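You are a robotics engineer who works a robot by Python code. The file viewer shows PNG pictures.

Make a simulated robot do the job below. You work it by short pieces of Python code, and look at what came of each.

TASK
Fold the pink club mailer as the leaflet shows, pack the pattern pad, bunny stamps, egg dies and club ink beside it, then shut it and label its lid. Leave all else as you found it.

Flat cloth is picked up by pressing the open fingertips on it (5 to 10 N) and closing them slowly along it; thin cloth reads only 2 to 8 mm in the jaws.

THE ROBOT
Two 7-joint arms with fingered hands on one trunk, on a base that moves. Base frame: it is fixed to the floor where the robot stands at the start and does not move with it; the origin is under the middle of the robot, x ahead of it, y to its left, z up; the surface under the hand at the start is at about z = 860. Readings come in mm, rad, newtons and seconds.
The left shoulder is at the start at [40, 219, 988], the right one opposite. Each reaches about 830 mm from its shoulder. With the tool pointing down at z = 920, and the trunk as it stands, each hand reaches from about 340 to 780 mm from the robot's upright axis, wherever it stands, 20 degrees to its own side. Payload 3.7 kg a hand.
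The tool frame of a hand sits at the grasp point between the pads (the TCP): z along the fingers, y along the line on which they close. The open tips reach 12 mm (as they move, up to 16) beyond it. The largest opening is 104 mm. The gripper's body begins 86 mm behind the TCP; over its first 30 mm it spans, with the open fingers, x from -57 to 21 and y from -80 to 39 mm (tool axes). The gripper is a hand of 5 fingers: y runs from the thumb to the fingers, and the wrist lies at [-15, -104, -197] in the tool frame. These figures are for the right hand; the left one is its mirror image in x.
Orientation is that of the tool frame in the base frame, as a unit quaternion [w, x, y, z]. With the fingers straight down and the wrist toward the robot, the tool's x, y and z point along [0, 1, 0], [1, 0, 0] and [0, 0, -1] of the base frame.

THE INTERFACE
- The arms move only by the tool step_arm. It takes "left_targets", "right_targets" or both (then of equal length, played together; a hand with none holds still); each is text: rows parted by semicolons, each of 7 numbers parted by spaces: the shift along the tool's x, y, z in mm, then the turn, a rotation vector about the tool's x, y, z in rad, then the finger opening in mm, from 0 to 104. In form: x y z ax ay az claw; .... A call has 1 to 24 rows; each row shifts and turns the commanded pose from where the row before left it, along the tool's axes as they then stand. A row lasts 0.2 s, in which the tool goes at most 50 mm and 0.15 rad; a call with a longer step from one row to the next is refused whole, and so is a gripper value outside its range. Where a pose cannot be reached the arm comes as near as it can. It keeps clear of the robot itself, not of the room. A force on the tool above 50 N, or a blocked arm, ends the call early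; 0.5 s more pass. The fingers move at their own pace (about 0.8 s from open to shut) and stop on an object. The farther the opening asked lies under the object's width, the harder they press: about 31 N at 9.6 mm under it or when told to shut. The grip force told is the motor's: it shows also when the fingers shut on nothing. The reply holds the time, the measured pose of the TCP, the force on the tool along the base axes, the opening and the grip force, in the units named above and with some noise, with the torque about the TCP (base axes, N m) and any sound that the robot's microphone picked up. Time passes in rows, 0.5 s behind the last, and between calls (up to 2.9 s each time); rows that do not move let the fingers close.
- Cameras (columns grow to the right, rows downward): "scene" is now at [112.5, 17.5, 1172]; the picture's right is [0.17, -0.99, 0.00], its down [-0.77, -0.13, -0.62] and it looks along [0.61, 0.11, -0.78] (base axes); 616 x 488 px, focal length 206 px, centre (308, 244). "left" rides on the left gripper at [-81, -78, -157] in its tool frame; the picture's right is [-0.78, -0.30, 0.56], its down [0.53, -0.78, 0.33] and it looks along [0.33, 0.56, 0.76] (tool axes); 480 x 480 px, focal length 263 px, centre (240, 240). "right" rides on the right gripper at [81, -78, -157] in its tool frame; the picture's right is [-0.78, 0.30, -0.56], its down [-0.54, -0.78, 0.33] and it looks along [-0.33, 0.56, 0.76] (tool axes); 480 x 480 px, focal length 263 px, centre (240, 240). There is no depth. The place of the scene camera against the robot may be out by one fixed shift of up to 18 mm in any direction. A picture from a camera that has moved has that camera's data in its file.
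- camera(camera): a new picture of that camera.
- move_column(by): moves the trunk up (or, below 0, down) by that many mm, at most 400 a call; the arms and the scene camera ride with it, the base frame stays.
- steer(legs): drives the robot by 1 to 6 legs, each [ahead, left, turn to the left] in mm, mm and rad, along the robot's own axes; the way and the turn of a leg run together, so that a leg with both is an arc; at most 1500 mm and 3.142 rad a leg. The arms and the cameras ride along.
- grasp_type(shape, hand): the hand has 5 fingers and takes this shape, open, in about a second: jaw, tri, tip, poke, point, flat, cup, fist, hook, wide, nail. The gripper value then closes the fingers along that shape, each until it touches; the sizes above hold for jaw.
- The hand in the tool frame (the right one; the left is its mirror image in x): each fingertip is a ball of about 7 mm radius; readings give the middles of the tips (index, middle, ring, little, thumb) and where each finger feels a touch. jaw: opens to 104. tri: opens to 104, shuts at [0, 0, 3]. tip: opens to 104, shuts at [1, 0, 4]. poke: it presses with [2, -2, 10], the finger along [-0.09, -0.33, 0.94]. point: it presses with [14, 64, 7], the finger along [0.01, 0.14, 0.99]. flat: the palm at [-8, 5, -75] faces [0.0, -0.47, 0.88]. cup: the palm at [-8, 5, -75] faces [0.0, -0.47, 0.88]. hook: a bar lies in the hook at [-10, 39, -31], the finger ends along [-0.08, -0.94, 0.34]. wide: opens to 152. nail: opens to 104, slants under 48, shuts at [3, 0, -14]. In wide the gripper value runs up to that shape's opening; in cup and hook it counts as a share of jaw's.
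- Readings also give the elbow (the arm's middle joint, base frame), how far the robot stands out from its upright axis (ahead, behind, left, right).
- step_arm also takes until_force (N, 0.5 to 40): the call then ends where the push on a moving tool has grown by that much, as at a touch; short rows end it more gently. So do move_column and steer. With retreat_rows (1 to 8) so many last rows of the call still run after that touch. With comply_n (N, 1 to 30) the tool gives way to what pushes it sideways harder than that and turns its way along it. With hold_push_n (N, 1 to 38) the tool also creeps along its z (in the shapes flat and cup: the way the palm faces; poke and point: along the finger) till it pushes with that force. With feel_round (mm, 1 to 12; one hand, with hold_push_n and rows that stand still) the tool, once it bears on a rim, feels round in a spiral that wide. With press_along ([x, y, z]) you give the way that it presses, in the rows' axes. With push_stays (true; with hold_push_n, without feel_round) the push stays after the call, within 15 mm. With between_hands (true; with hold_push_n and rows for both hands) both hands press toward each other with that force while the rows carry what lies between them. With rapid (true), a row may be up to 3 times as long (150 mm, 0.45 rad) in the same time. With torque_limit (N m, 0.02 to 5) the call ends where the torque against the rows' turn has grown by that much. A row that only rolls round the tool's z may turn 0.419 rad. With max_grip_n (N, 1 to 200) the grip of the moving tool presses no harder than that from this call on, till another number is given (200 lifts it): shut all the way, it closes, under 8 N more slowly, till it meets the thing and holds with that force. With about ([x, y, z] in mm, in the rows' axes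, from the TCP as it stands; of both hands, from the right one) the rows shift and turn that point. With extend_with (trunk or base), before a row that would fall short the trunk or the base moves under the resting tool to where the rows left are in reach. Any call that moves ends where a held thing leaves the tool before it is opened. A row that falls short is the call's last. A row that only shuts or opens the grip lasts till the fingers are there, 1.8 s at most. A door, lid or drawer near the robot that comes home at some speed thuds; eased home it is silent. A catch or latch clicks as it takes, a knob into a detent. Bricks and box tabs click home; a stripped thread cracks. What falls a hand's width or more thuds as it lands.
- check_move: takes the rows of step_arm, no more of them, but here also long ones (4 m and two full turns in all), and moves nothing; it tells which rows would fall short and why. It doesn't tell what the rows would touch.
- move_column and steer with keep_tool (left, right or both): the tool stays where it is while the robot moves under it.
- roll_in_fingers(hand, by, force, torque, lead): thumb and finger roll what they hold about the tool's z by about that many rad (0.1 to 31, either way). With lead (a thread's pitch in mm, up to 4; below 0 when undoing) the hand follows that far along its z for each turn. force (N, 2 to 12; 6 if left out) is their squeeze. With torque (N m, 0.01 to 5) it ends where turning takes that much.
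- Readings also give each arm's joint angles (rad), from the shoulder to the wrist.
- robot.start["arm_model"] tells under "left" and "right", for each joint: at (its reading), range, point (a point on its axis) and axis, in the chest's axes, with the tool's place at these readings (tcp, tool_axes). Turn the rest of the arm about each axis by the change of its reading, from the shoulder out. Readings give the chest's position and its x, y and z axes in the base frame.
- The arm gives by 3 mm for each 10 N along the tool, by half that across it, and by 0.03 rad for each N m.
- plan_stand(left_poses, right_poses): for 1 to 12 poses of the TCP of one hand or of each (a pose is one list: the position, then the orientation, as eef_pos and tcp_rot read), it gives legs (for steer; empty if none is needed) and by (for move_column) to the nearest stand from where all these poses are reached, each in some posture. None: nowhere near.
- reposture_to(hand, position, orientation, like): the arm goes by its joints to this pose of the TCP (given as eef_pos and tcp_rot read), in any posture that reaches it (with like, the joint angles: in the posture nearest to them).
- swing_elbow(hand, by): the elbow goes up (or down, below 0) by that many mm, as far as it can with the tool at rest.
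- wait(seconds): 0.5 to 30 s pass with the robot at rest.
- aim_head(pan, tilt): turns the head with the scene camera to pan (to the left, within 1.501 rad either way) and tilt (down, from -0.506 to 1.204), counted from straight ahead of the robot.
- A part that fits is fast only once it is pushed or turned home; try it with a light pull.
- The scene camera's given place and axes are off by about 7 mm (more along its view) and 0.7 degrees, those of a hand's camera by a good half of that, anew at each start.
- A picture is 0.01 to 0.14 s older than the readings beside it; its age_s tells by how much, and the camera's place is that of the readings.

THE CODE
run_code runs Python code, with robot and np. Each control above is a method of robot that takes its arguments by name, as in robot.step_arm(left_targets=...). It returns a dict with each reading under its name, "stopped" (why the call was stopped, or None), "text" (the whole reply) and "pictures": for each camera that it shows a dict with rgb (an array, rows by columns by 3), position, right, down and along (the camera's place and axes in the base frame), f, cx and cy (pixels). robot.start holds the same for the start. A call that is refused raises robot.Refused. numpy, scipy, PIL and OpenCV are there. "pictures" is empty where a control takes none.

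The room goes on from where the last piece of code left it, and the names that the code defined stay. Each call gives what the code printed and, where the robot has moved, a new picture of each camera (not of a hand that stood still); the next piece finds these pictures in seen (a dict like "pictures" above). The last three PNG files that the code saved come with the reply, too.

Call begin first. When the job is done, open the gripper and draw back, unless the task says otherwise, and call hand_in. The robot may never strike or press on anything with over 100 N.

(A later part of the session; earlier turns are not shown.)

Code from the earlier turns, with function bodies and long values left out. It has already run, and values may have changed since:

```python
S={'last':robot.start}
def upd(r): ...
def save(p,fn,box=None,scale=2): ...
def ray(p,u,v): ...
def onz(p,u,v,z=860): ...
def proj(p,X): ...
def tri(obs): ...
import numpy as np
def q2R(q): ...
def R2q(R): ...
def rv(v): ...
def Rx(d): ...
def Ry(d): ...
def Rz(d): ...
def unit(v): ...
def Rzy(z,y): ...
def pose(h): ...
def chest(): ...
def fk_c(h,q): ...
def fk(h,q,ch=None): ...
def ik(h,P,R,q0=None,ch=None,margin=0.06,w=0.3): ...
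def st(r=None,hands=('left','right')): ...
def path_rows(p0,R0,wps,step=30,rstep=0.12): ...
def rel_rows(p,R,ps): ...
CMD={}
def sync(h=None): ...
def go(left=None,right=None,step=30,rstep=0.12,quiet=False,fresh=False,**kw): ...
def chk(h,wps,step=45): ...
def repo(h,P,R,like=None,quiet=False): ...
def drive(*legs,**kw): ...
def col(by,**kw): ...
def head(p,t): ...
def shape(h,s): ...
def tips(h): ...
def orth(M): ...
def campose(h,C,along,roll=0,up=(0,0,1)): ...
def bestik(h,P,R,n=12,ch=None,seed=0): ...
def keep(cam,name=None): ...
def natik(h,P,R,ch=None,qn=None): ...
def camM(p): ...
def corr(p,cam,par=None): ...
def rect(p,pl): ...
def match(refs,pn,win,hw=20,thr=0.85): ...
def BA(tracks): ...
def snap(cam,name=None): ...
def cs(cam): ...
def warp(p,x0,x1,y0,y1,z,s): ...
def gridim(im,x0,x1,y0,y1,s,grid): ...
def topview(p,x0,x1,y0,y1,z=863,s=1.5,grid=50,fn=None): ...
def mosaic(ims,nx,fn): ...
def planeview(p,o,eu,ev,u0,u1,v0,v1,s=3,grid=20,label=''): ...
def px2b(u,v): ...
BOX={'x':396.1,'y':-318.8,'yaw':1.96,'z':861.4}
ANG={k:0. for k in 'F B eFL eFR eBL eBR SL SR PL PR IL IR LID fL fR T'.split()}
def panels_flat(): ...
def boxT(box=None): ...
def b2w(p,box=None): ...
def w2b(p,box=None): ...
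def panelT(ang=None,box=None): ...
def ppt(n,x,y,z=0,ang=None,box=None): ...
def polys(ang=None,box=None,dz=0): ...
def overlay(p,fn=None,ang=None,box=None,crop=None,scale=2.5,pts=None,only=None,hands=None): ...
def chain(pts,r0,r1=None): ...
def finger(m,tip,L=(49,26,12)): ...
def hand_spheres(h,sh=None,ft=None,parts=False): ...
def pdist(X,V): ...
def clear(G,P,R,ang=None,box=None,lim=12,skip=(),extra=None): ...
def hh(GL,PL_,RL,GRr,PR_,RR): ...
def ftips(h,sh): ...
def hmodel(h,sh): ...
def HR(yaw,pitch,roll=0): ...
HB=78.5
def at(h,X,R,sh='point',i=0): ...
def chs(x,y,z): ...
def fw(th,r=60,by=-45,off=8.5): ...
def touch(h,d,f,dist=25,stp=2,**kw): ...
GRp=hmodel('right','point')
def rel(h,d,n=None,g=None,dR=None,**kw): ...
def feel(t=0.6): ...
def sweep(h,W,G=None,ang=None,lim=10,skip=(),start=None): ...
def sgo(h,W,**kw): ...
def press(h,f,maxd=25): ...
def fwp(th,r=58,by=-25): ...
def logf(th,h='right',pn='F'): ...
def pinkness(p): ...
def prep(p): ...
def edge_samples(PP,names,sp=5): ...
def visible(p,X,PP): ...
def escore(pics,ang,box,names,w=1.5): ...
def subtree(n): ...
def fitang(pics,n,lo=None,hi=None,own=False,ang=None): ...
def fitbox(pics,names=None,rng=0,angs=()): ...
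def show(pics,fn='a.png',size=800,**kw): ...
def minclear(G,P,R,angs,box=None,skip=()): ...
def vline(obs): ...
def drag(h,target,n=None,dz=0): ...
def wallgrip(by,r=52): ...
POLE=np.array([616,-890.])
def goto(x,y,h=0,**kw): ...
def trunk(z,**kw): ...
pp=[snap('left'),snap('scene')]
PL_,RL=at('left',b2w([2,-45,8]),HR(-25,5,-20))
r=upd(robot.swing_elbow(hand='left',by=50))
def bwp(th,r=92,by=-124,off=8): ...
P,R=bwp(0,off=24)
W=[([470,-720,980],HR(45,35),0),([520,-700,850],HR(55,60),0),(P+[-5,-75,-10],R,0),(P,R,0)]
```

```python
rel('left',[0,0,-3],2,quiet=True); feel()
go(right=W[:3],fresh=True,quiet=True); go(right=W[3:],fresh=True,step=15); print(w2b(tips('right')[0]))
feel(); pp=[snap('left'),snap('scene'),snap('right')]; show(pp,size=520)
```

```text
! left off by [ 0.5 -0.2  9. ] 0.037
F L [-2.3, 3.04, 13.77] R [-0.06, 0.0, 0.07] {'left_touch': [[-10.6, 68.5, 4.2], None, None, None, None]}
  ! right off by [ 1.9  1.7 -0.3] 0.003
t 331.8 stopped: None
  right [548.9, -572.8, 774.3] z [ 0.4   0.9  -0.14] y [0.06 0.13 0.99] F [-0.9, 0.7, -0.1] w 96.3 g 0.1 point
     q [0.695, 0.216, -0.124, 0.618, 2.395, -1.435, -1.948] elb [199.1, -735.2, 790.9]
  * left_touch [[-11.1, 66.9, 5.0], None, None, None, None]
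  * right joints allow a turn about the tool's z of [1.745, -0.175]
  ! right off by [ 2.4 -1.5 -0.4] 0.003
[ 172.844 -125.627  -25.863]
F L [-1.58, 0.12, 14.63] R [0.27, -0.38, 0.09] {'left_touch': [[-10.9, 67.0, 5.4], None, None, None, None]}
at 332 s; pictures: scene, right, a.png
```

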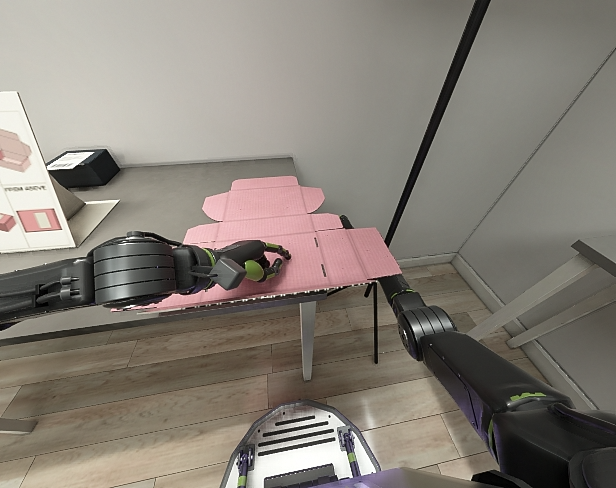

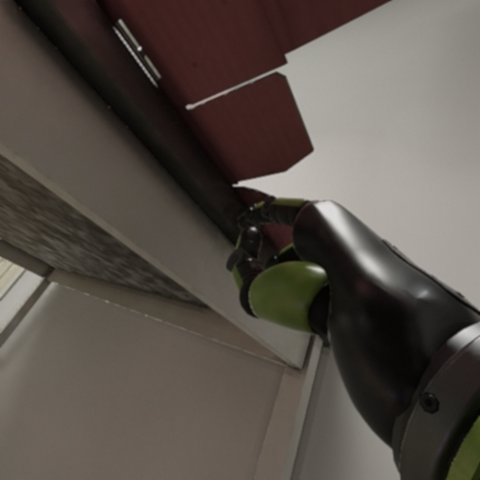

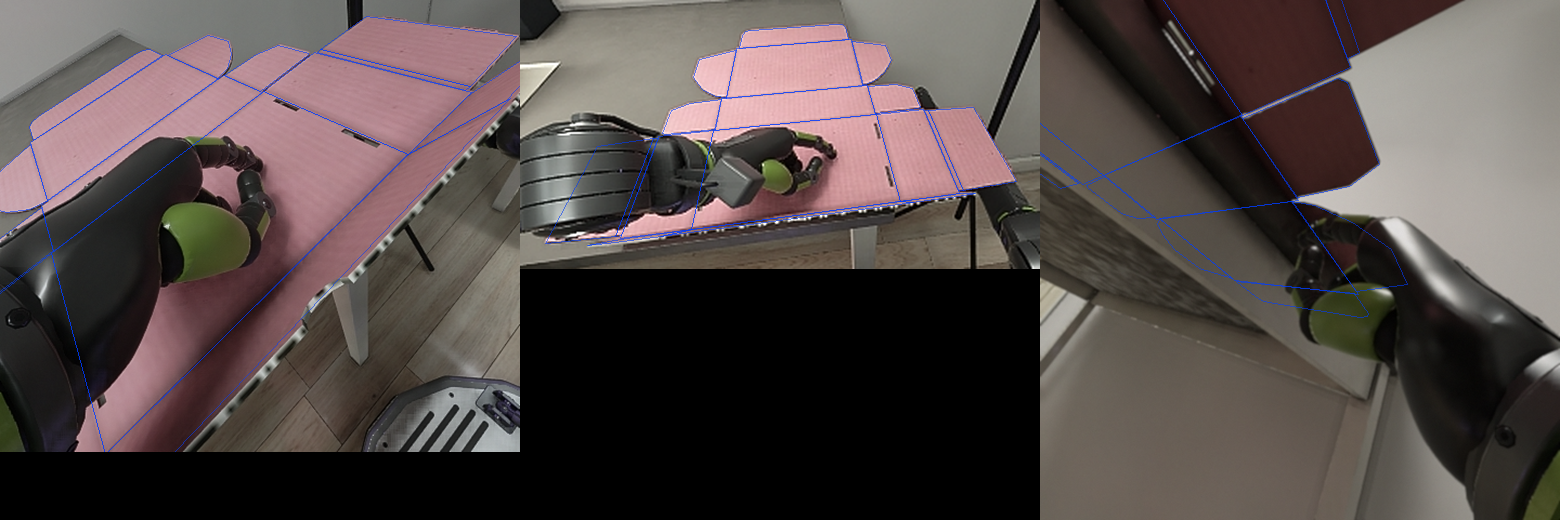

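```python
def bwp(th,r=95,by=-121,off=8):
    X=ppt('B',HB+r,by,-off,{'B':th})
    return (*at('right',X,HR(np.interp(th,[0,30,65],[66,80,98]),np.interp(th,[0,30,60,90,122],[82,82,66,42,35]))),0)
print(chk('right',[bwp(t) for t in range(0,125,8)]))
sync('right'); go(right=[bwp(0)+(3,)],quiet=True); last=0
for th in (15,30,45):
    go(right=[bwp(t)+(1,) for t in np.linspace(last,th,6)[1:]],quiet=True); last=th; logf(th,'right','B')
ANG['B']=42; pp=[snap('left'),snap('scene')]; fitbox(pp,angs=['B','LID','fR']); show(pp); st()
```

```text
every row is in reach
right fingertips at the last pose, as now bent (base frame): [[403.0, -558.0, 946.0], [439.0, -643.0, 952.0], [455.0, -647.0, 955.0], [467.0, -647.0, 958.0], [406.0, -600.0, 949.0]]
15 F [-0.14  0.73 -3.48] M 0.301 contact [ 165.7 -121.4   18.3] 1 other [-1.98, 0.78, 14.33] {}
30 F [ 0.67  0.31 -3.54] M 0.320 contact [ 160.  -123.    46.9] 1 other [-1.71, 0.12, 14.43] {}
  ! right off by [-2.4  0.4 -0.8] 0.004
45 F [ 1.54 -0.22 -3.34] M 0.322 contact [ 144.3 -121.7   66.6] 1 other [-1.75, 0.34, 15.31] {}
box {'x': 366.19, 'y': -436.18, 'yaw': 0.67, 'z': 861.4} {'B': 46.4, 'LID': 0.4, 'fR': 3.9} score 15618
t 341.1 stopped: None
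  left [318.6, -445.4, 855.5] z [-0.04 -0.37 -0.93] y [ 0.91 -0.39  0.12] F [-1.3, 0.1, 15.3] w 95.9 g 0.2 point
     q [1.337, 0.745, -1.314, 2.386, 0.899, -1.189, 1.37] elb [224.8, -27.7, 968.5]
  right [529.0, -572.1, 860.7] z [ 0.04  0.96 -0.27] y [0.01 0.27 0.96] F [1.2, 0.0, -3.1] w 0.0 g 0.0 point
     q [0.963, 0.276, -0.246, 0.534, 2.292, -1.676, -1.623] elb [246.6, -753.7, 860.8]
  * left_mean force [-1.75, 0.34, 15.31]
  * left_touch [[-10.5, 66.9, 4.5], None, None, None, None]
  * right_mean force [1.54, -0.22, -3.34]
  * right_touch [[18.7, 69.0, -3.4], None, None, None, None]
at 341 s; pictures: scene, right, left, a.png
```

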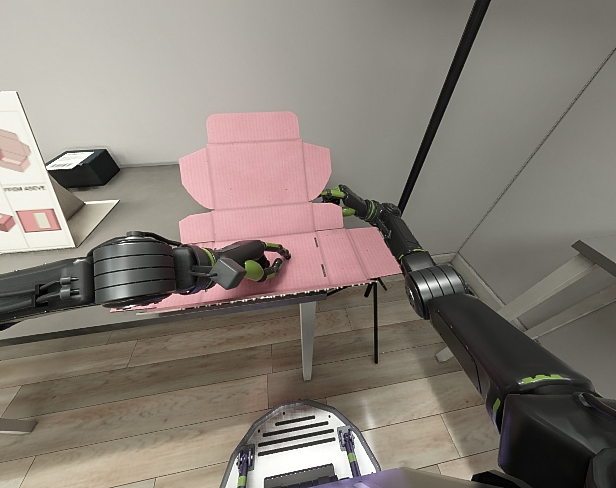

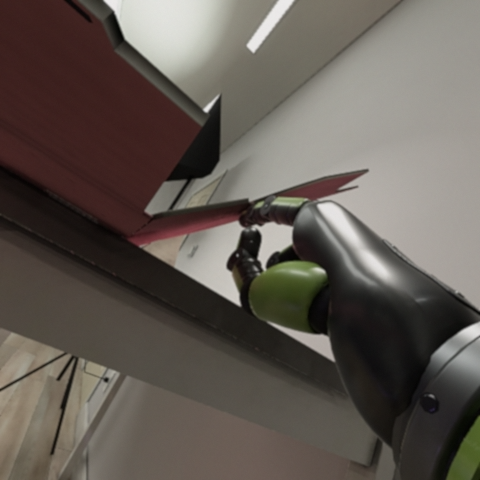

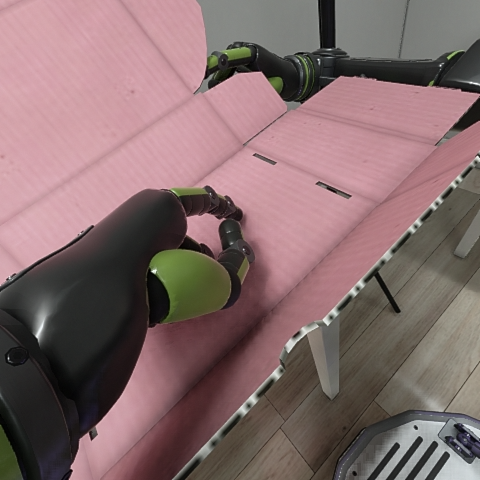

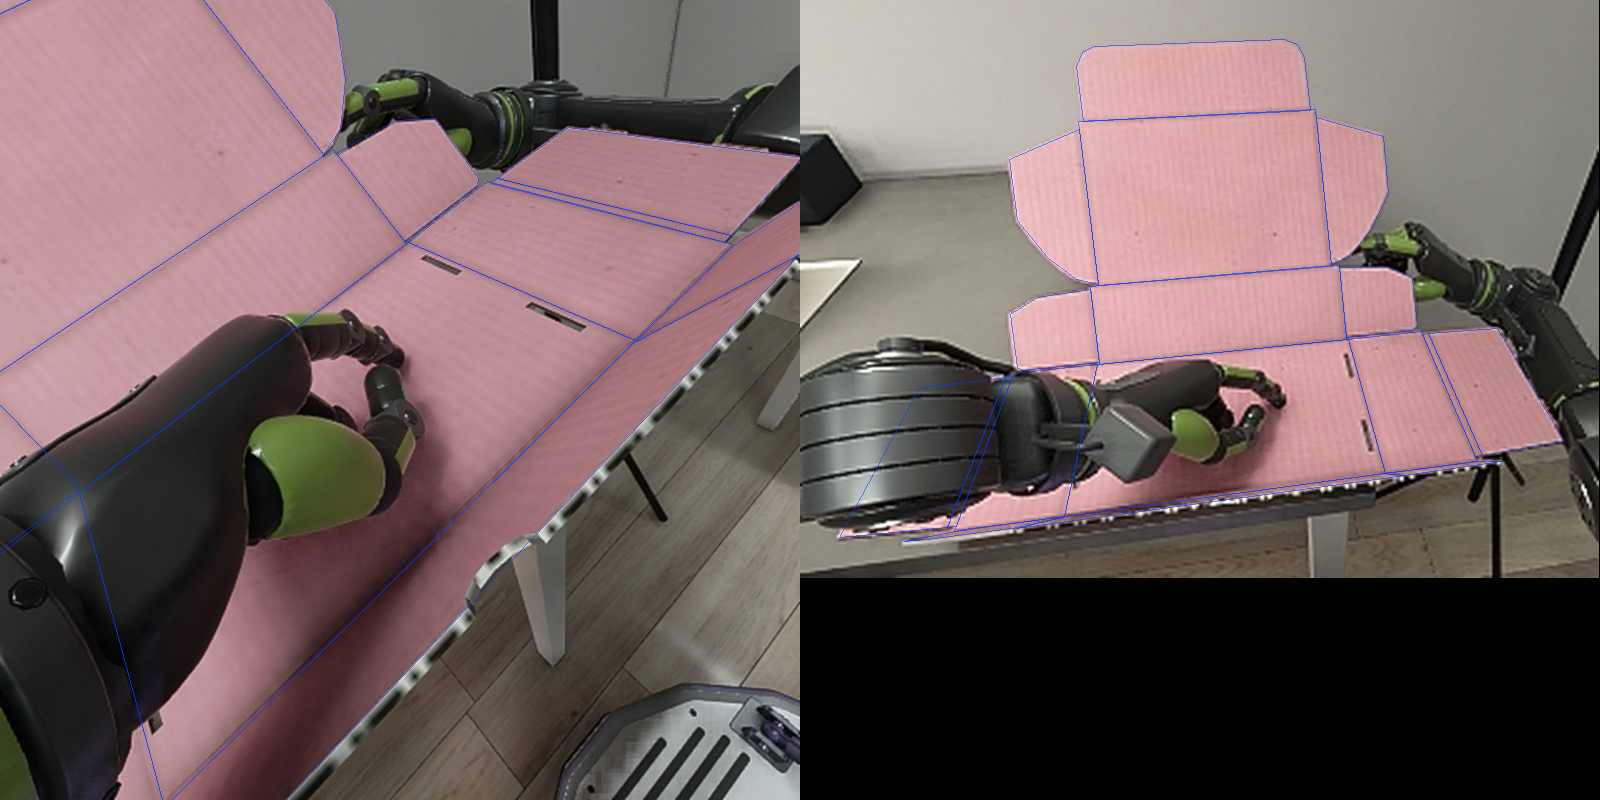

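```python
for th in (60,75,90,105):
    go(right=[bwp(t)+(1,) for t in np.linspace(last,th,6)[1:]],quiet=True); last=th; logf(th,'right','B')
ANG['B']=105; pp=[snap('left'),snap('scene')]; fitbox(pp,angs=['B','LID','fR']); show(pp); st()
print(clear(hand_spheres('left'),*pose('left'),{'B':123},lim=25))
```

```text
60 F [ 2.18 -0.19 -2.08] M 0.287 contact [ 128.3 -121.3   84.4] 1 other [-1.13, -0.24, 14.9] {}
75 F [ 2.34 -0.33 -1.39] M 0.260 contact [ 106.1 -120.5   94.7] 1 other [-0.67, -0.33, 15.04] {}
90 F [ 2.33  0.13 -0.71] M 0.221 contact [  79.9 -116.2   94.5] 1 other [-0.73, -0.06, 15.66] {}
105 F [2.13 0.5  0.09] M 0.198 contact [  56.  -117.7   91.6] 1 other [-0.75, -0.07, 15.54] {}
box {'x': 366.87, 'y': -434.51, 'yaw': 1.29, 'z': 861.4} {'B': 107.4, 'LID': -1.1, 'fR': 5.4} score 16161
t 351.0 stopped: None
  left [317.2, -443.8, 854.6] z [-0.04 -0.37 -0.93] y [ 0.91 -0.39  0.12] F [-0.9, 0.7, 15.7] w 0.0 g 0.1 point
     q [1.339, 0.745, -1.312, 2.384, 0.901, -1.189, 1.37] elb [230.1, -31.3, 967.0]
  right [450.2, -604.2, 914.4] z [-0.09  0.62 -0.78] y [-0.11  0.77  0.63] F [1.9, -0.2, -0.2] w 0.0 g 0.0 point
     q [1.009, 0.583, -0.457, 1.206, 2.126, -1.658, -1.131] elb [225.1, -835.7, 888.9]
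  * left_mean force [-0.75, -0.07, 15.54]
  * left_touch [[-11.0, 66.7, 5.2], None, None, None, None]
  * right_mean force [2.13, 0.5, 0.09]
  * right_touch [[19.1, 66.5, 4.2], None, None, None, None]
{'index-base': -3.2, 'index-table': -0.3, 'middle-base': 11.7, 'middle-table': 14.6, 'ring-base': 9.2, 'ring-table': 12.1, 'little-base': 11.1, 'little-table': 14.0, 'thumb-base': 7.1, 'thumb-F': 8.8, 'thumb-table': 10.0, 'wrist-F': 20.1}
at 351 s; pictures: scene, right, left, a.png
```

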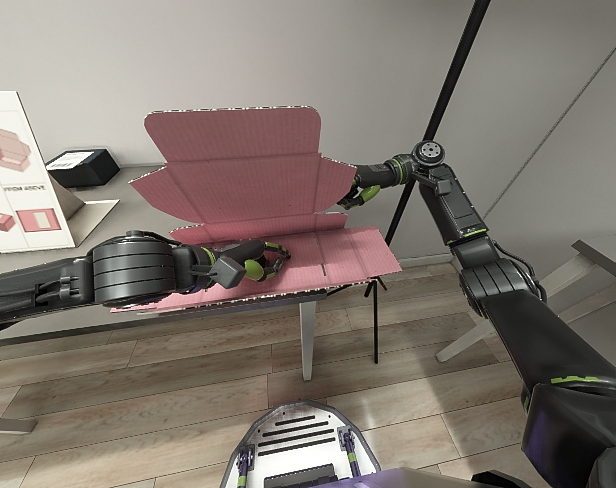

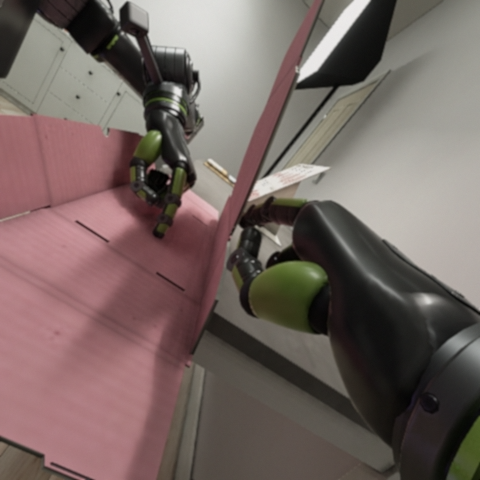

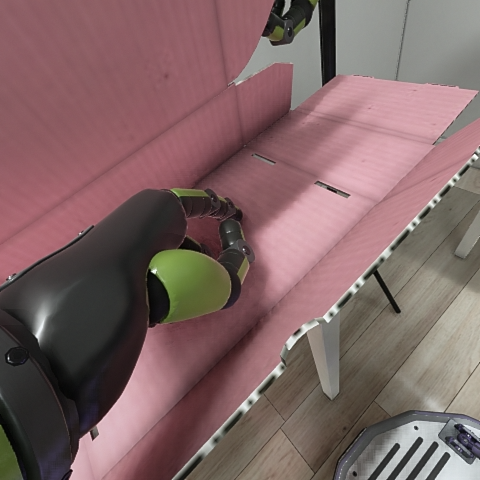

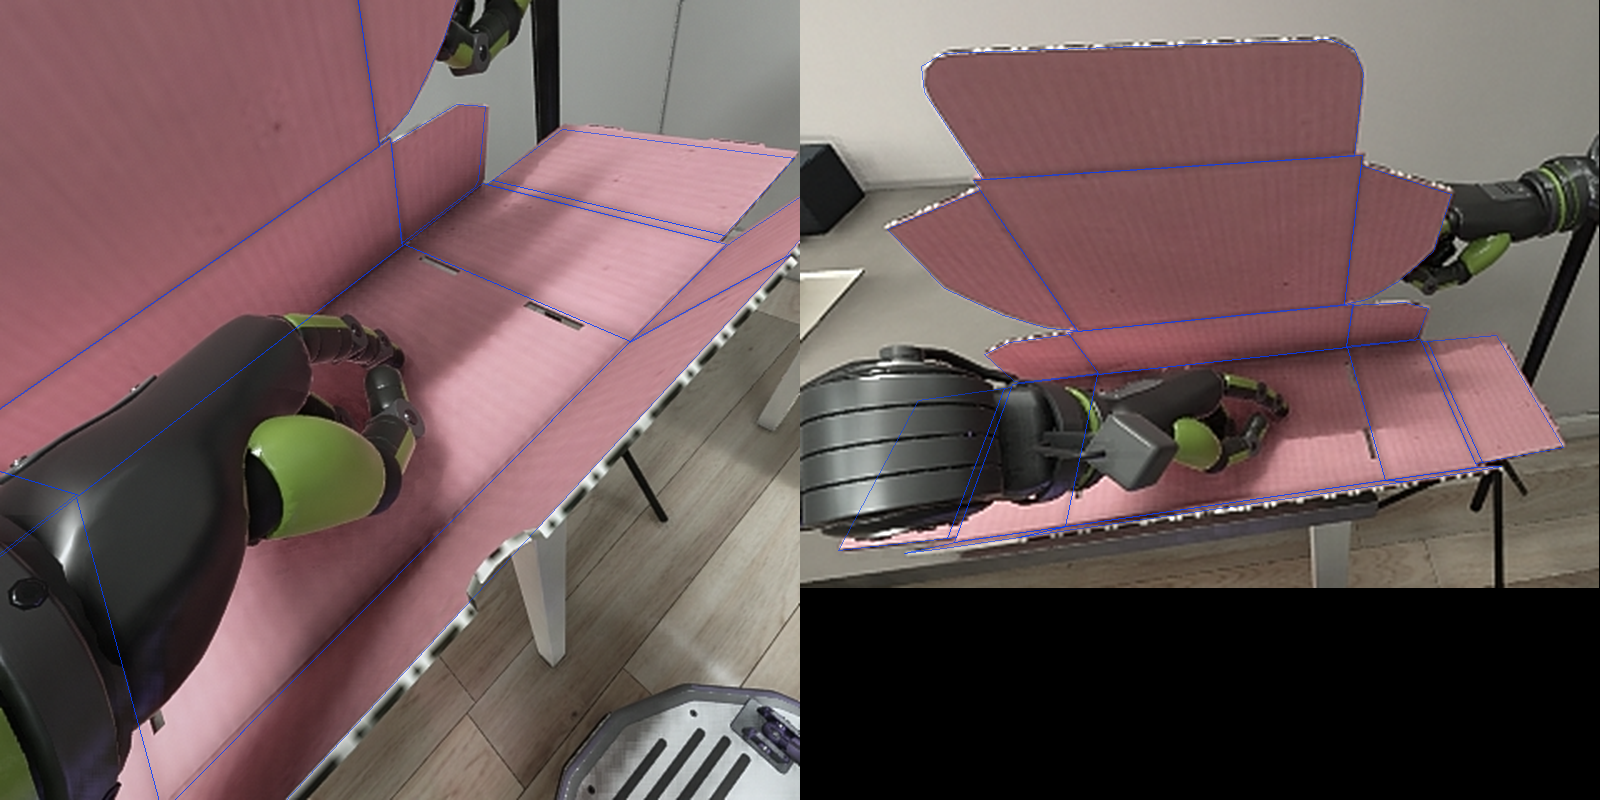

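```python
def barc(a,b,stp=3.5): 
    n=max(1,int(np.ceil(abs(b-a)/stp))); return go(right=[bwp(t)+(1,) for t in np.linspace(a,b,n+1)[1:]],quiet=True)
barc(105,120); logf(120,'right','B')
ANG['B']=122; pp=[snap('left'),snap('scene'),snap('right')]; fitbox(pp,angs=['B','LID']); show(pp,'b.png',size=520)
barc(120,75); upd(robot.wait(seconds=3)); logf(75,'right','B')
pp=[snap('left'),snap('scene'),snap('right')]; print(fitang(pp,'B',75,110)); fitbox(pp,angs=['B','LID']); show(pp,size=520)
```

```text
120 F [ 2.17 -0.51  0.57] M 0.207 contact [  33.2 -120.6   84.1] 1 other [-0.2, -0.15, 15.09] {}
box {'x': 367.98, 'y': -431.75, 'yaw': 0.34, 'z': 861.4} {'B': 121.6, 'LID': -1.8} score 28645
75 F [-0.1  -0.1   0.15] M -0.014 contact [ 110.6 -121.6   89.8] 0 other [-0.26, -0.74, 14.99] {}
('B', 85.2, 9066, 670)
box {'x': 366.68, 'y': -434.14, 'yaw': 1.31, 'z': 861.4} {'B': 84.4, 'LID': -2.5} score 23573
at 360 s; pictures: scene, right, left, b.png, a.png
```

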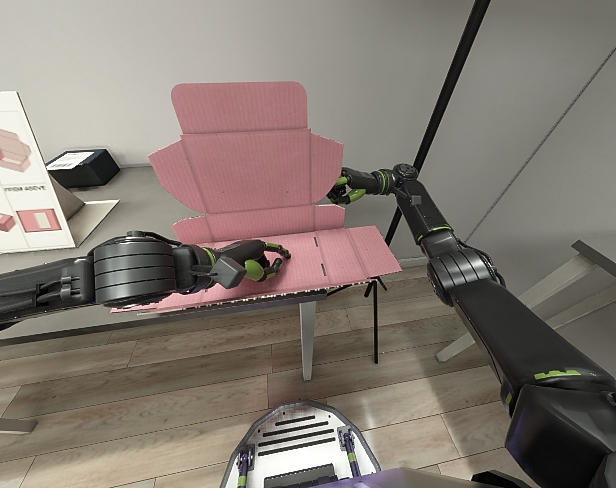

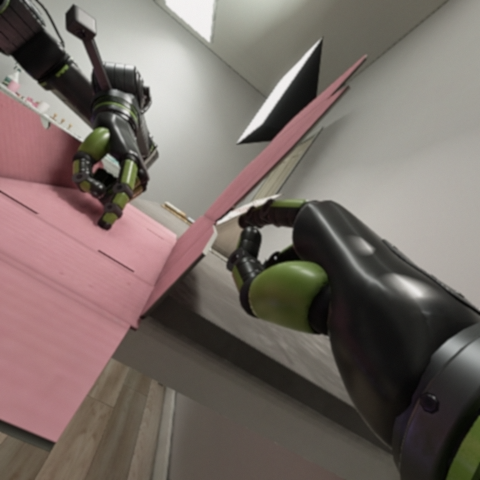

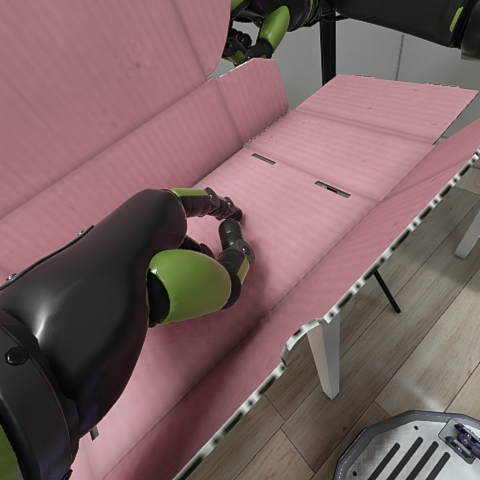

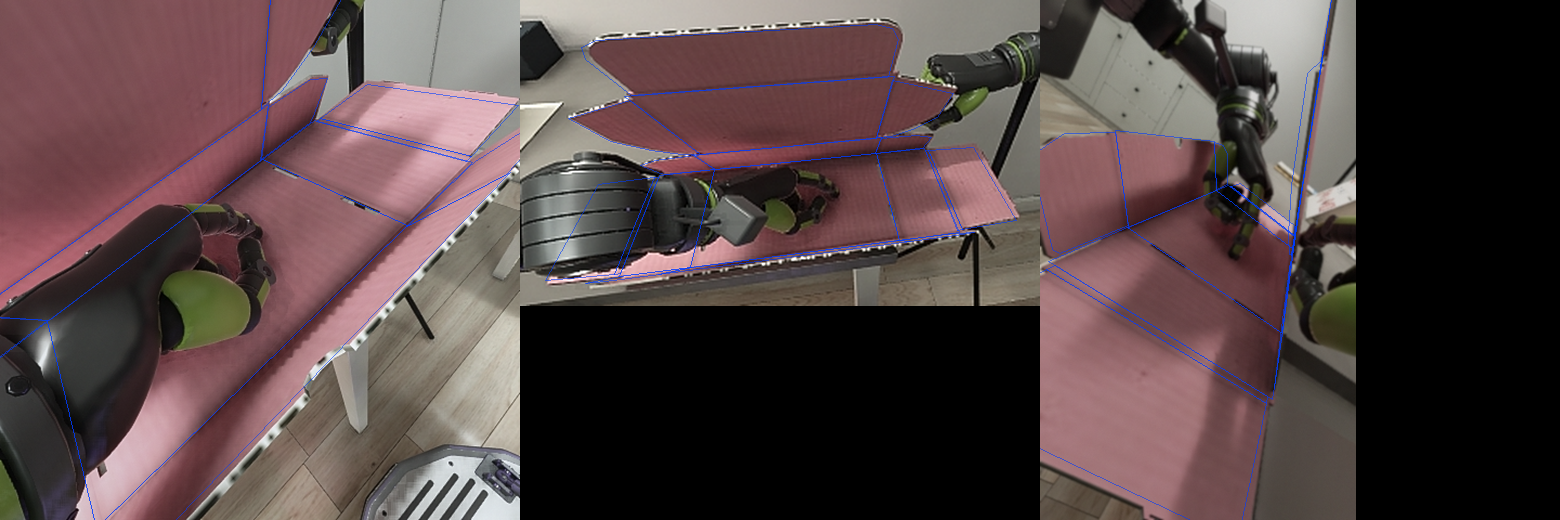

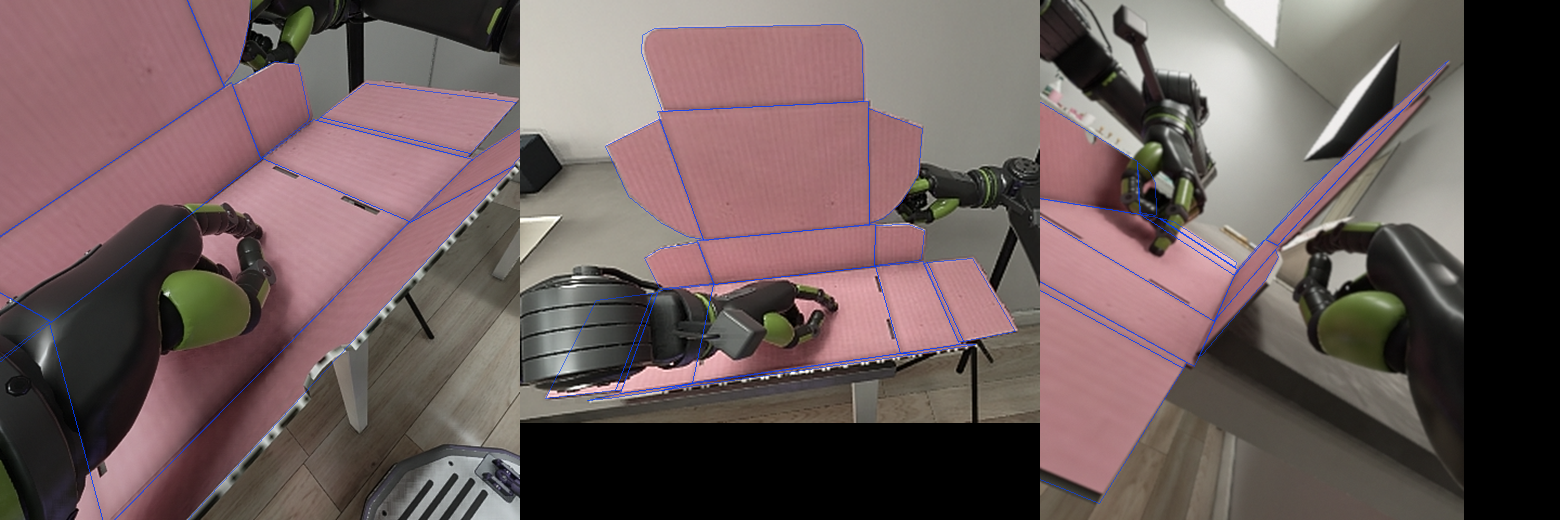

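```python
PB=[pp]
print(clear(hand_spheres('left'),*pose('left'),{'B':131,'LID':2},lim=25))
print(chk('right',[bwp(t) for t in range(80,133,8)]))
barc(75,129); logf(129,'right','B')
ANG['B']=130; pp=[snap('left'),snap('scene'),snap('right')]; fitbox(pp,angs=['B','LID']); PB.append(pp)
barc(129,78); upd(robot.wait(seconds=3))
pp=[snap('left'),snap('scene'),snap('right')]; print(fitang(pp,'B',75,110)); fitbox(pp,angs=['B','LID']); show(pp,size=520); PB.append(pp)
```

```text
{'index-base': -3.0, 'index-LID': 18.3, 'index-table': -0.1, 'middle-base': 11.6, 'middle-LID': 14.1, 'middle-table': 14.5, 'ring-base': 9.1, 'ring-LID': 13.7, 'ring-table': 12.0, 'little-base': 11.0, 'little-LID': 13.5, 'little-table': 13.9, 'thumb-base': 7.0, 'thumb-F': 8.9, 'thumb-table': 9.9, 'palm-LID': 12.7, 'wrist-F': 20.2, 'wrist-LID': 10.0, 'wrist-T': 6.4, 'wrist-fL': 12.1}
every row is in reach
right fingertips at the last pose, as now bent (base frame): [[395.0, -555.0, 941.0], [431.0, -641.0, 947.0], [447.0, -644.0, 950.0], [459.0, -645.0, 953.0], [398.0, -597.0, 944.0]]
129 F [1.81 0.3  0.74] M 0.179 contact [  19.  -123.6   74.1] 1 other [-0.03, -0.42, 15.14] {}
box {'x': 367.44, 'y': -434.86, 'yaw': 1.03, 'z': 861.4} {'B': 130.2, 'LID': -0.1} score 25955
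('B', 95.2, 11723, -357)
box {'x': 366.73, 'y': -434.55, 'yaw': 1.39, 'z': 861.4} {'B': 94.8, 'LID': 0.5} score 26134
at 371 s; pictures: scene, right, left, a.png
```

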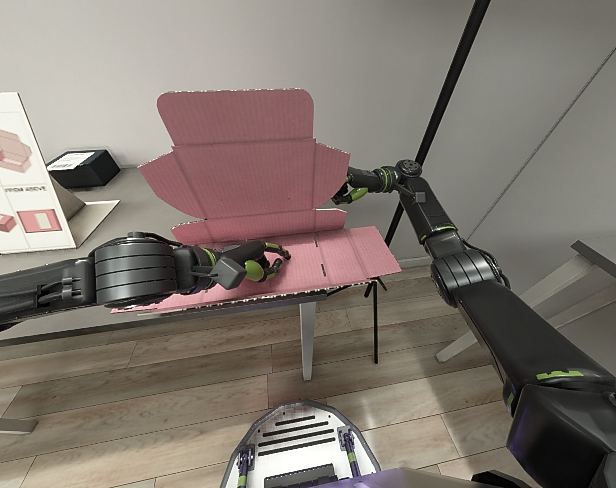

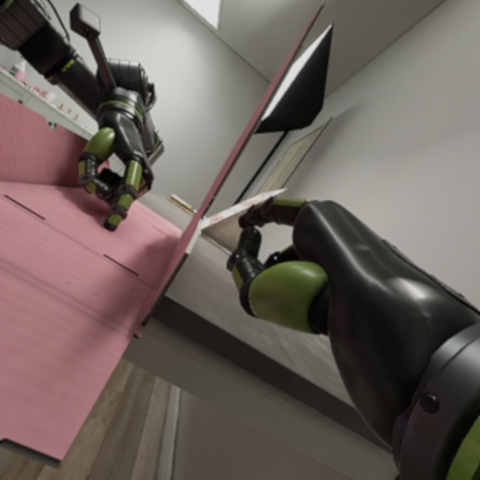

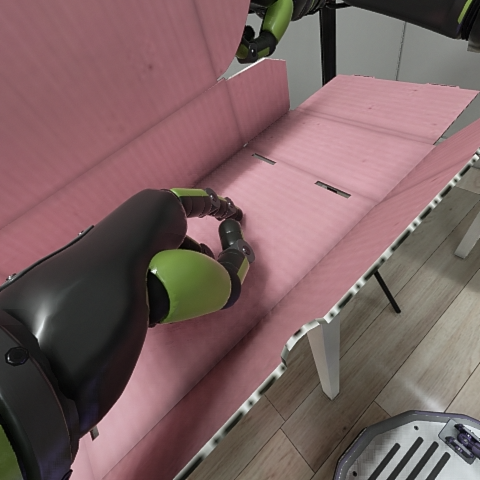

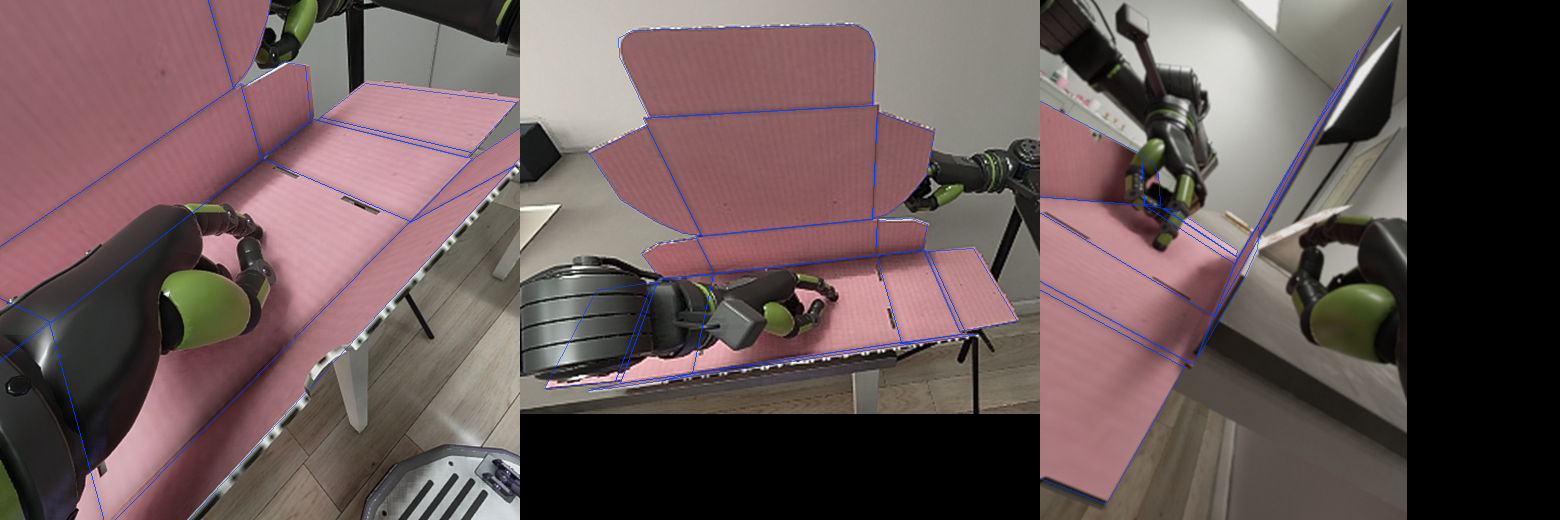

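```python
P,R=CMD['right']; W=[(P+[0,-70,20],R,0),([420,-720,1040],HR(70,25),0),([330,-720,1090],HR(45,20),0)]
print(sweep('right',W,lim=20)); sgo('right',W,quiet=True)
def searchhold(h,angs,bxs,bys,yaws,pitches=(-15,-5,5),rolls=(-25,-12,0,12),shapes=('point',),top=8):
    res=[]; s=1 if h=='left' else -1
    for sh in shapes:
        G=hmodel(h,sh)
        for bx in bxs:
          for by in bys:
            for yaw in yaws:
                for pitch in pitches:
                    for roll in rolls:
                        P,R=at(h,b2w([bx,by,7]),HR(yaw+BOX['yaw'],pitch,roll),sh)
                        c={}
                        for a in angs:
                            for k,v in clear(G,P,R,a,lim=60,skip=('table','leaf')).items(): c[k]=min(c.get(k,99),v+(6 if k.endswith('base') else 0))
                        c.pop('index-base',None); k=min(c,key=c.get)
                        res.append((round(c[k],1),sh,bx,by,yaw,pitch,roll,k))
    res.sort(reverse=True)
    for r_ in res[:top]: print(r_)
searchhold('left',[{'F':130,'B':95},{'F':90,'B':95}],(0,12,24),(-20,),(-60,-75,-90))
```

```text
{}
(10.8, 'point', 0, -20, -90, 5, 12, 'thumb-F')
(7.7, 'point', 24, -20, -75, 5, 12, 'palm-LID')
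(7.5, 'point', 0, -20, -90, -5, 12, 'thumb-F')
(7.5, 'point', 0, -20, -90, -15, 12, 'thumb-F')
(5.3, 'point', 12, -20, -90, -15, 12, 'palm-LID')
(4.6, 'point', 24, -20, -75, -5, 12, 'palm-LID')
(4.6, 'point', 12, -20, -90, -5, 12, 'palm-LID')
(3.7, 'point', 12, -20, -90, 5, 12, 'palm-LID')
at 374 s; pictures: scene, right
```

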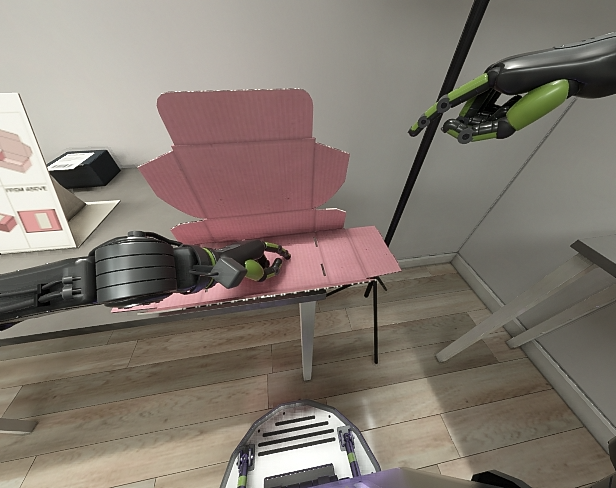

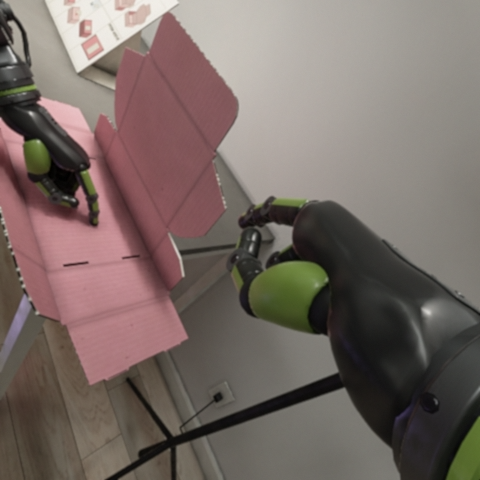

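```python
sync('left'); rel('left',[0,0,30],3,quiet=True)
PL_,RL=at('left',b2w([4,-20,7]),HR(-86+BOX['yaw'],0,13))
Pm,Rm=at('left',b2w([0,-20,45]),HR(-60,3,5))
print(sweep('left',[(Pm,Rm,0)],lim=20))
go(left=[(Pm,Rm,0)],fresh=True,quiet=True)
goto(-200,-450,keep_tool='left'); trunk(1085,keep_tool='left'); head(0,0.7)
pp=[snap('left'),snap('scene'),snap('right')]; fitbox(pp,angs=['F','B','LID'])
PL_,RL=at('left',b2w([4,-20,7]),HR(-86+BOX['yaw'],0,13))
W=[(PL_+[0,0,30],RL,0),(PL_+[0,0,12],RL,0)]; print(sweep('left',W,lim=20)); sgo('left',W,fresh=True)
press('left',11)
pp=[snap('left'),snap('scene'),snap('right')]; fitbox(pp,angs=['F','B','LID']); show(pp,size=520)
```

```text
! left off by [-1.  -0.5 -7.8] 0.044
{'index-base': 18.3}
base [-199.4, -451.0, 0.009] None
chest [-198.1, -453.2, 1083.4] None
box {'x': 365.34, 'y': -433.92, 'yaw': 1.08, 'z': 861.4} {'F': 54.9, 'B': 96.4, 'LID': -3.1} score 23684
{'palm-LID': 15.3, 'little-LID': 16.2, 'index-base': 10.5, 'little-B': 17.3, 'index-table': 13.4}
t 385.7 stopped: None
  left [376.7, -389.4, 883.6] z [ 0.23  0.02 -0.97] y [ 0.09 -1.    0.  ] F [-0.2, -0.7, -0.2] w 95.9 g 0.0 point
     q [1.384, 0.51, -1.274, 1.36, 1.632, -1.103, -0.798] elb [117.6, -90.6, 1037.1]
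  * left joints allow a turn about the tool's z of [1.222, -3.84]
  ! left off by [ 0.7  0.9 13.1] 0.002
touch left stopped in row 11 (left hand): the force on the tool changed by as much as was asked; the commanded pose now lies on the row's line, as far along as the tool got tip [ 369.6 -452.2  868.7] F [-0.5, 0.8, 0.7] {'left_touch': [[-16.8, 64.8, 5.8], None, None, None, None]}
  ! left off by [-0.2  0.   3.6] 0.009
  ! left off by [ 1.4 -0.7  4.2] 0.015
  ! left off by [ 1.4 -1.6  6.2] 0.02
  ! left off by [ 2.  -1.   7.1] 0.022
press left [0.19, 1.84, 8.62] [  5.9 -19.3   6.9]
box {'x': 366.56, 'y': -434.94, 'yaw': 0.95, 'z': 861.4} {'F': 53.9, 'B': 96.0, 'LID': -1.5} score 21565
at 393 s; pictures: scene, right, left, a.png
```

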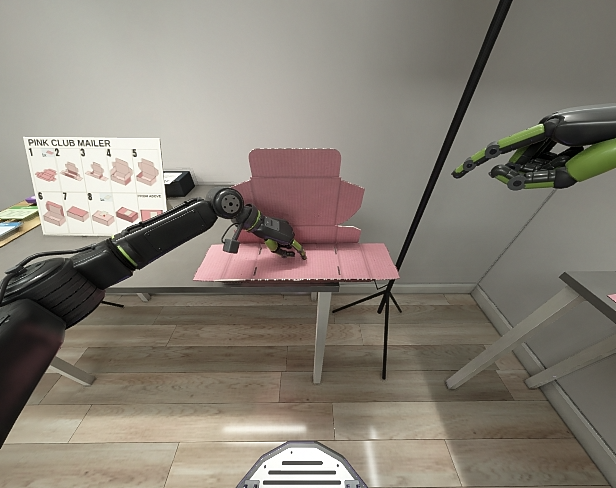

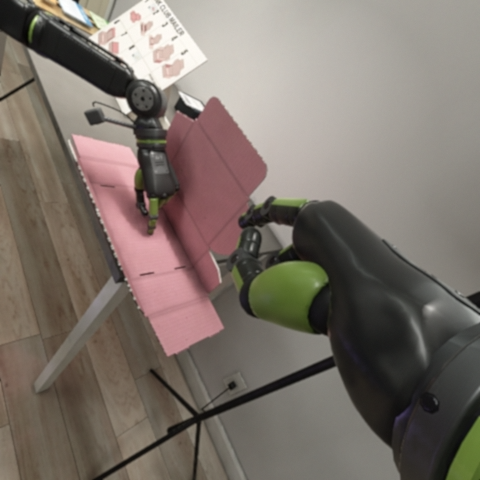

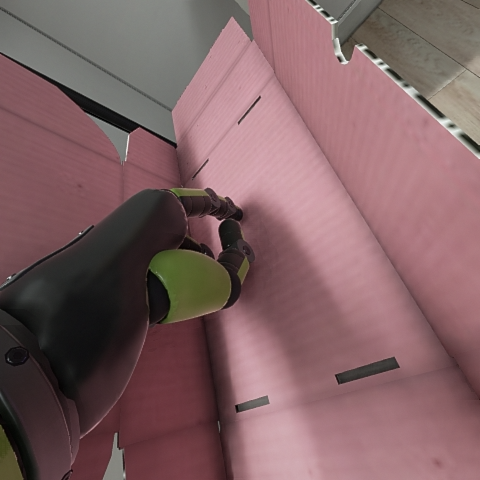

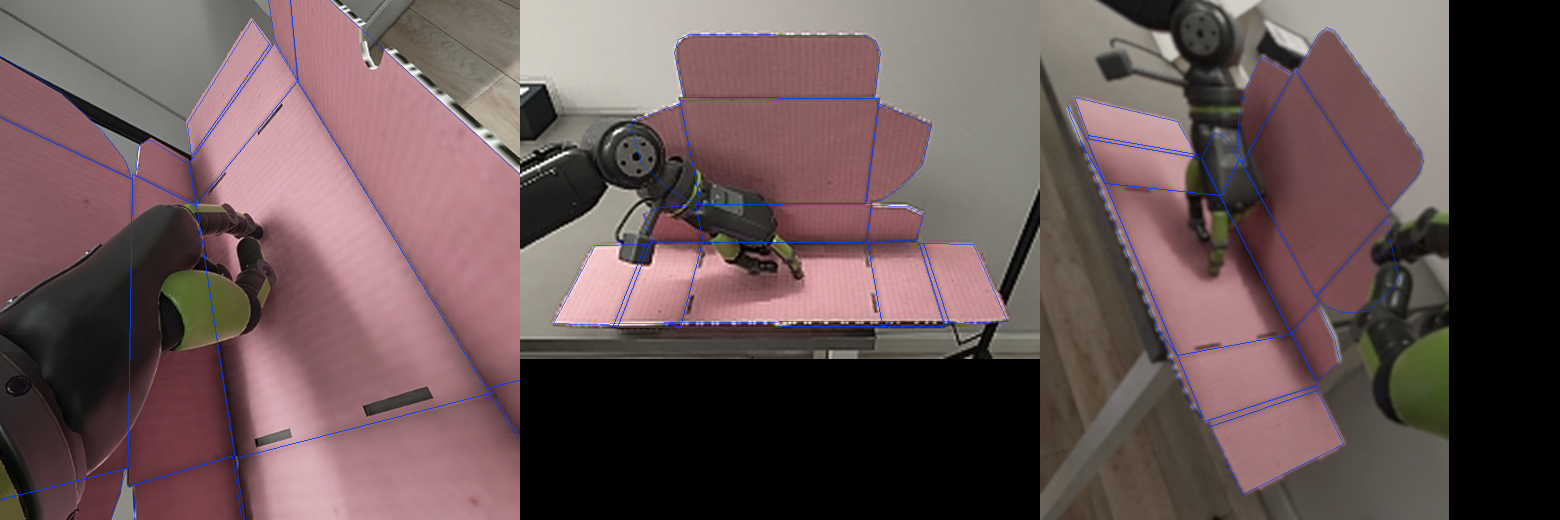

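```python
def fwp(th,r=57,by=-35,off=8): return (*at('right',ppt('F',-(HB+r),by,-off,{'F':th}),HR(35,np.interp(th,[40,90,130],[50,36,20]))),0)
rel('left',[0,0,-1.5],2,quiet=True)
W=[([250,-640,1040],HR(40,25),0),([215,-560,900],HR(35,42),0),fwp(40)]
print(sweep('right',W,lim=20))
for th in(60,90,110,128): print(th,clear(GRp,*fwp(th)[:2],{'F':th},lim=10),hh(hand_spheres('left'),*pose('left'),GRp,*fwp(th)[:2]))
print(chk('right',W+[fwp(t) for t in range(50,131,10)]))
```

```text
! left off by [ 1.6 -1.   8.2] 0.029
{'index-F': -3.4}
60 {'index-F': -0.5} 99.1
90 {'index-F': -0.5} 73.0
110 {'index-F': -0.5} 54.7
128 {'index-F': -0.5} 39.0
every row is in reach
right fingertips at the last pose, as now bent (base frame): [[319.0, -471.0, 909.0], [263.0, -539.0, 939.0], [268.0, -554.0, 944.0], [274.0, -564.0, 948.0], [285.0, -491.0, 924.0]]
at 394 s; pictures: scene
```

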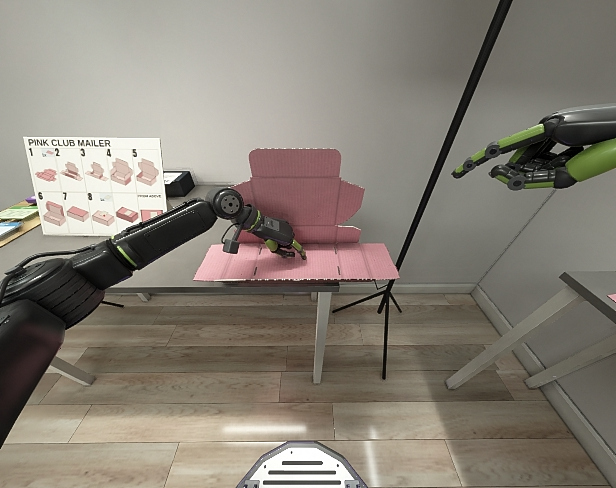

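```python
P,R,_=fwp(42)
W=[([235,-640,1040],HR(40,25),0),([190,-560,910],HR(35,42),0),(P+[-28,-15,0],R,0),(P,R,0)]
print(sweep('right',W,lim=20)); 
r=sgo('right',W,fresh=True,quiet=True)
def arc(h,f,a,b,stp=4,**kw): 
    n=max(1,int(np.ceil(abs(b-a)/stp))); return go(**{h:[f(t)+(1,) for t in np.linspace(a,b,n+1)[1:]]},quiet=True,**kw)
if r:
    arc('right',fwp,42,90); logf(90); arc('right',fwp,90,124); logf(124)
    ANG['F']=124; pp=[snap('left'),snap('scene'),snap('right')]; fitbox(pp,angs=['F'])
    arc('right',fwp,124,72); upd(robot.wait(seconds=3))
    pp=[snap('left'),snap('scene'),snap('right')]; print(fitang(pp,'F',75,110)); fitbox(pp,angs=['F','B']); show(pp,size=520)
```

```text
{'index-F': 11.6}
NOT RUN right hand would fall short: row 2, 3 (row 2: joint 4 at its end (1 is at the shoulder); short by 69.0 mm and 0.122 rad; another posture of the arm reaches the last pose; with extend_with the robot looks for a place from which the rows are in reach)
right fingertips at the last pose, as now bent (base frame): [[241.0, -472.0, 892.0], [182.0, -542.0, 877.0], [186.0, -558.0, 879.0], [190.0, -569.0, 881.0], [205.0, -493.0, 885.0]]
at 394 s; pictures: scene
```

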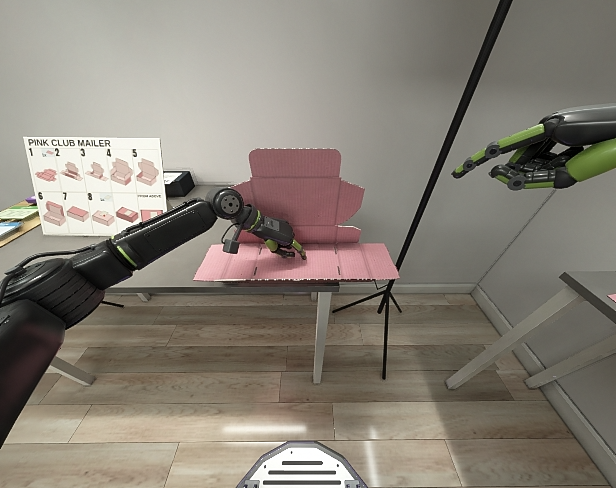

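```python
def fwp(th,r=57,by=-35,off=8): return (*at('right',ppt('F',-(HB+r),by,-off,{'F':th}),HR(np.interp(th,[50,100],[52,40]),np.interp(th,[40,90,130],[52,36,20]))),0)
P,R,_=fwp(42)
W=[([240,-640,1040],HR(65,25),0),([200,-560,905],HR(62,50),0),(P+[-25,-15,0],HR(58,52),0),(P,R,0)]
print(sweep('right',W,lim=20)); print(sweep('right',[fwp(54)],lim=10,start=(P,R)))
r=sgo('right',W,fresh=True,quiet=True)
if r:
    arc('right',fwp,42,90); logf(90); arc('right',fwp,90,124); logf(124)
    ANG['F']=124; pp=[snap('left'),snap('scene'),snap('right')]; fitbox(pp,angs=['F'])
    arc('right',fwp,124,72); upd(robot.wait(seconds=3))
    pp=[snap('left'),snap('scene'),snap('right')]; print(fitang(pp,'F',75,110)); fitbox(pp,angs=['F','B']); show(pp,size=520)
```

```text
{'little-eFR': 9.5, 'index-F': 11.1, 'palm-eFR': 11.8, 'ring-F': 18.2, 'ring-eFR': 17.7, 'little-F': 17.6}
{'index-F': -1.1, 'little-eFR': -1.4, 'palm-eFR': 7.0, 'ring-F': 6.7, 'ring-eFR': 7.1, 'little-F': 6.3}
  ! right off by [ 0.6  1.9 -1.6] 0.005
90 F [-3.09 -0.15 -0.95] M 0.178 contact [-78.  -32.1  57.9] 1 other [2.03, -0.2, 11.48] {}
  ! right off by [-1.1 -0.1  2.6] 0.01
124 F [-4.09  0.12  1.14] M 0.247 contact [-46.4 -33.4  51.6] 1 other [1.94, -0.89, 11.49] {}
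box {'x': 362.56, 'y': -435.45, 'yaw': 1.19, 'z': 861.4} {'F': 128.2} score 19005
('F', 87.9, 7758, 4660)
box {'x': 362.68, 'y': -436.19, 'yaw': 1.27, 'z': 861.4} {'F': 85.4, 'B': 95.4} score 24020
at 411 s; pictures: scene, right, left, a.png
```

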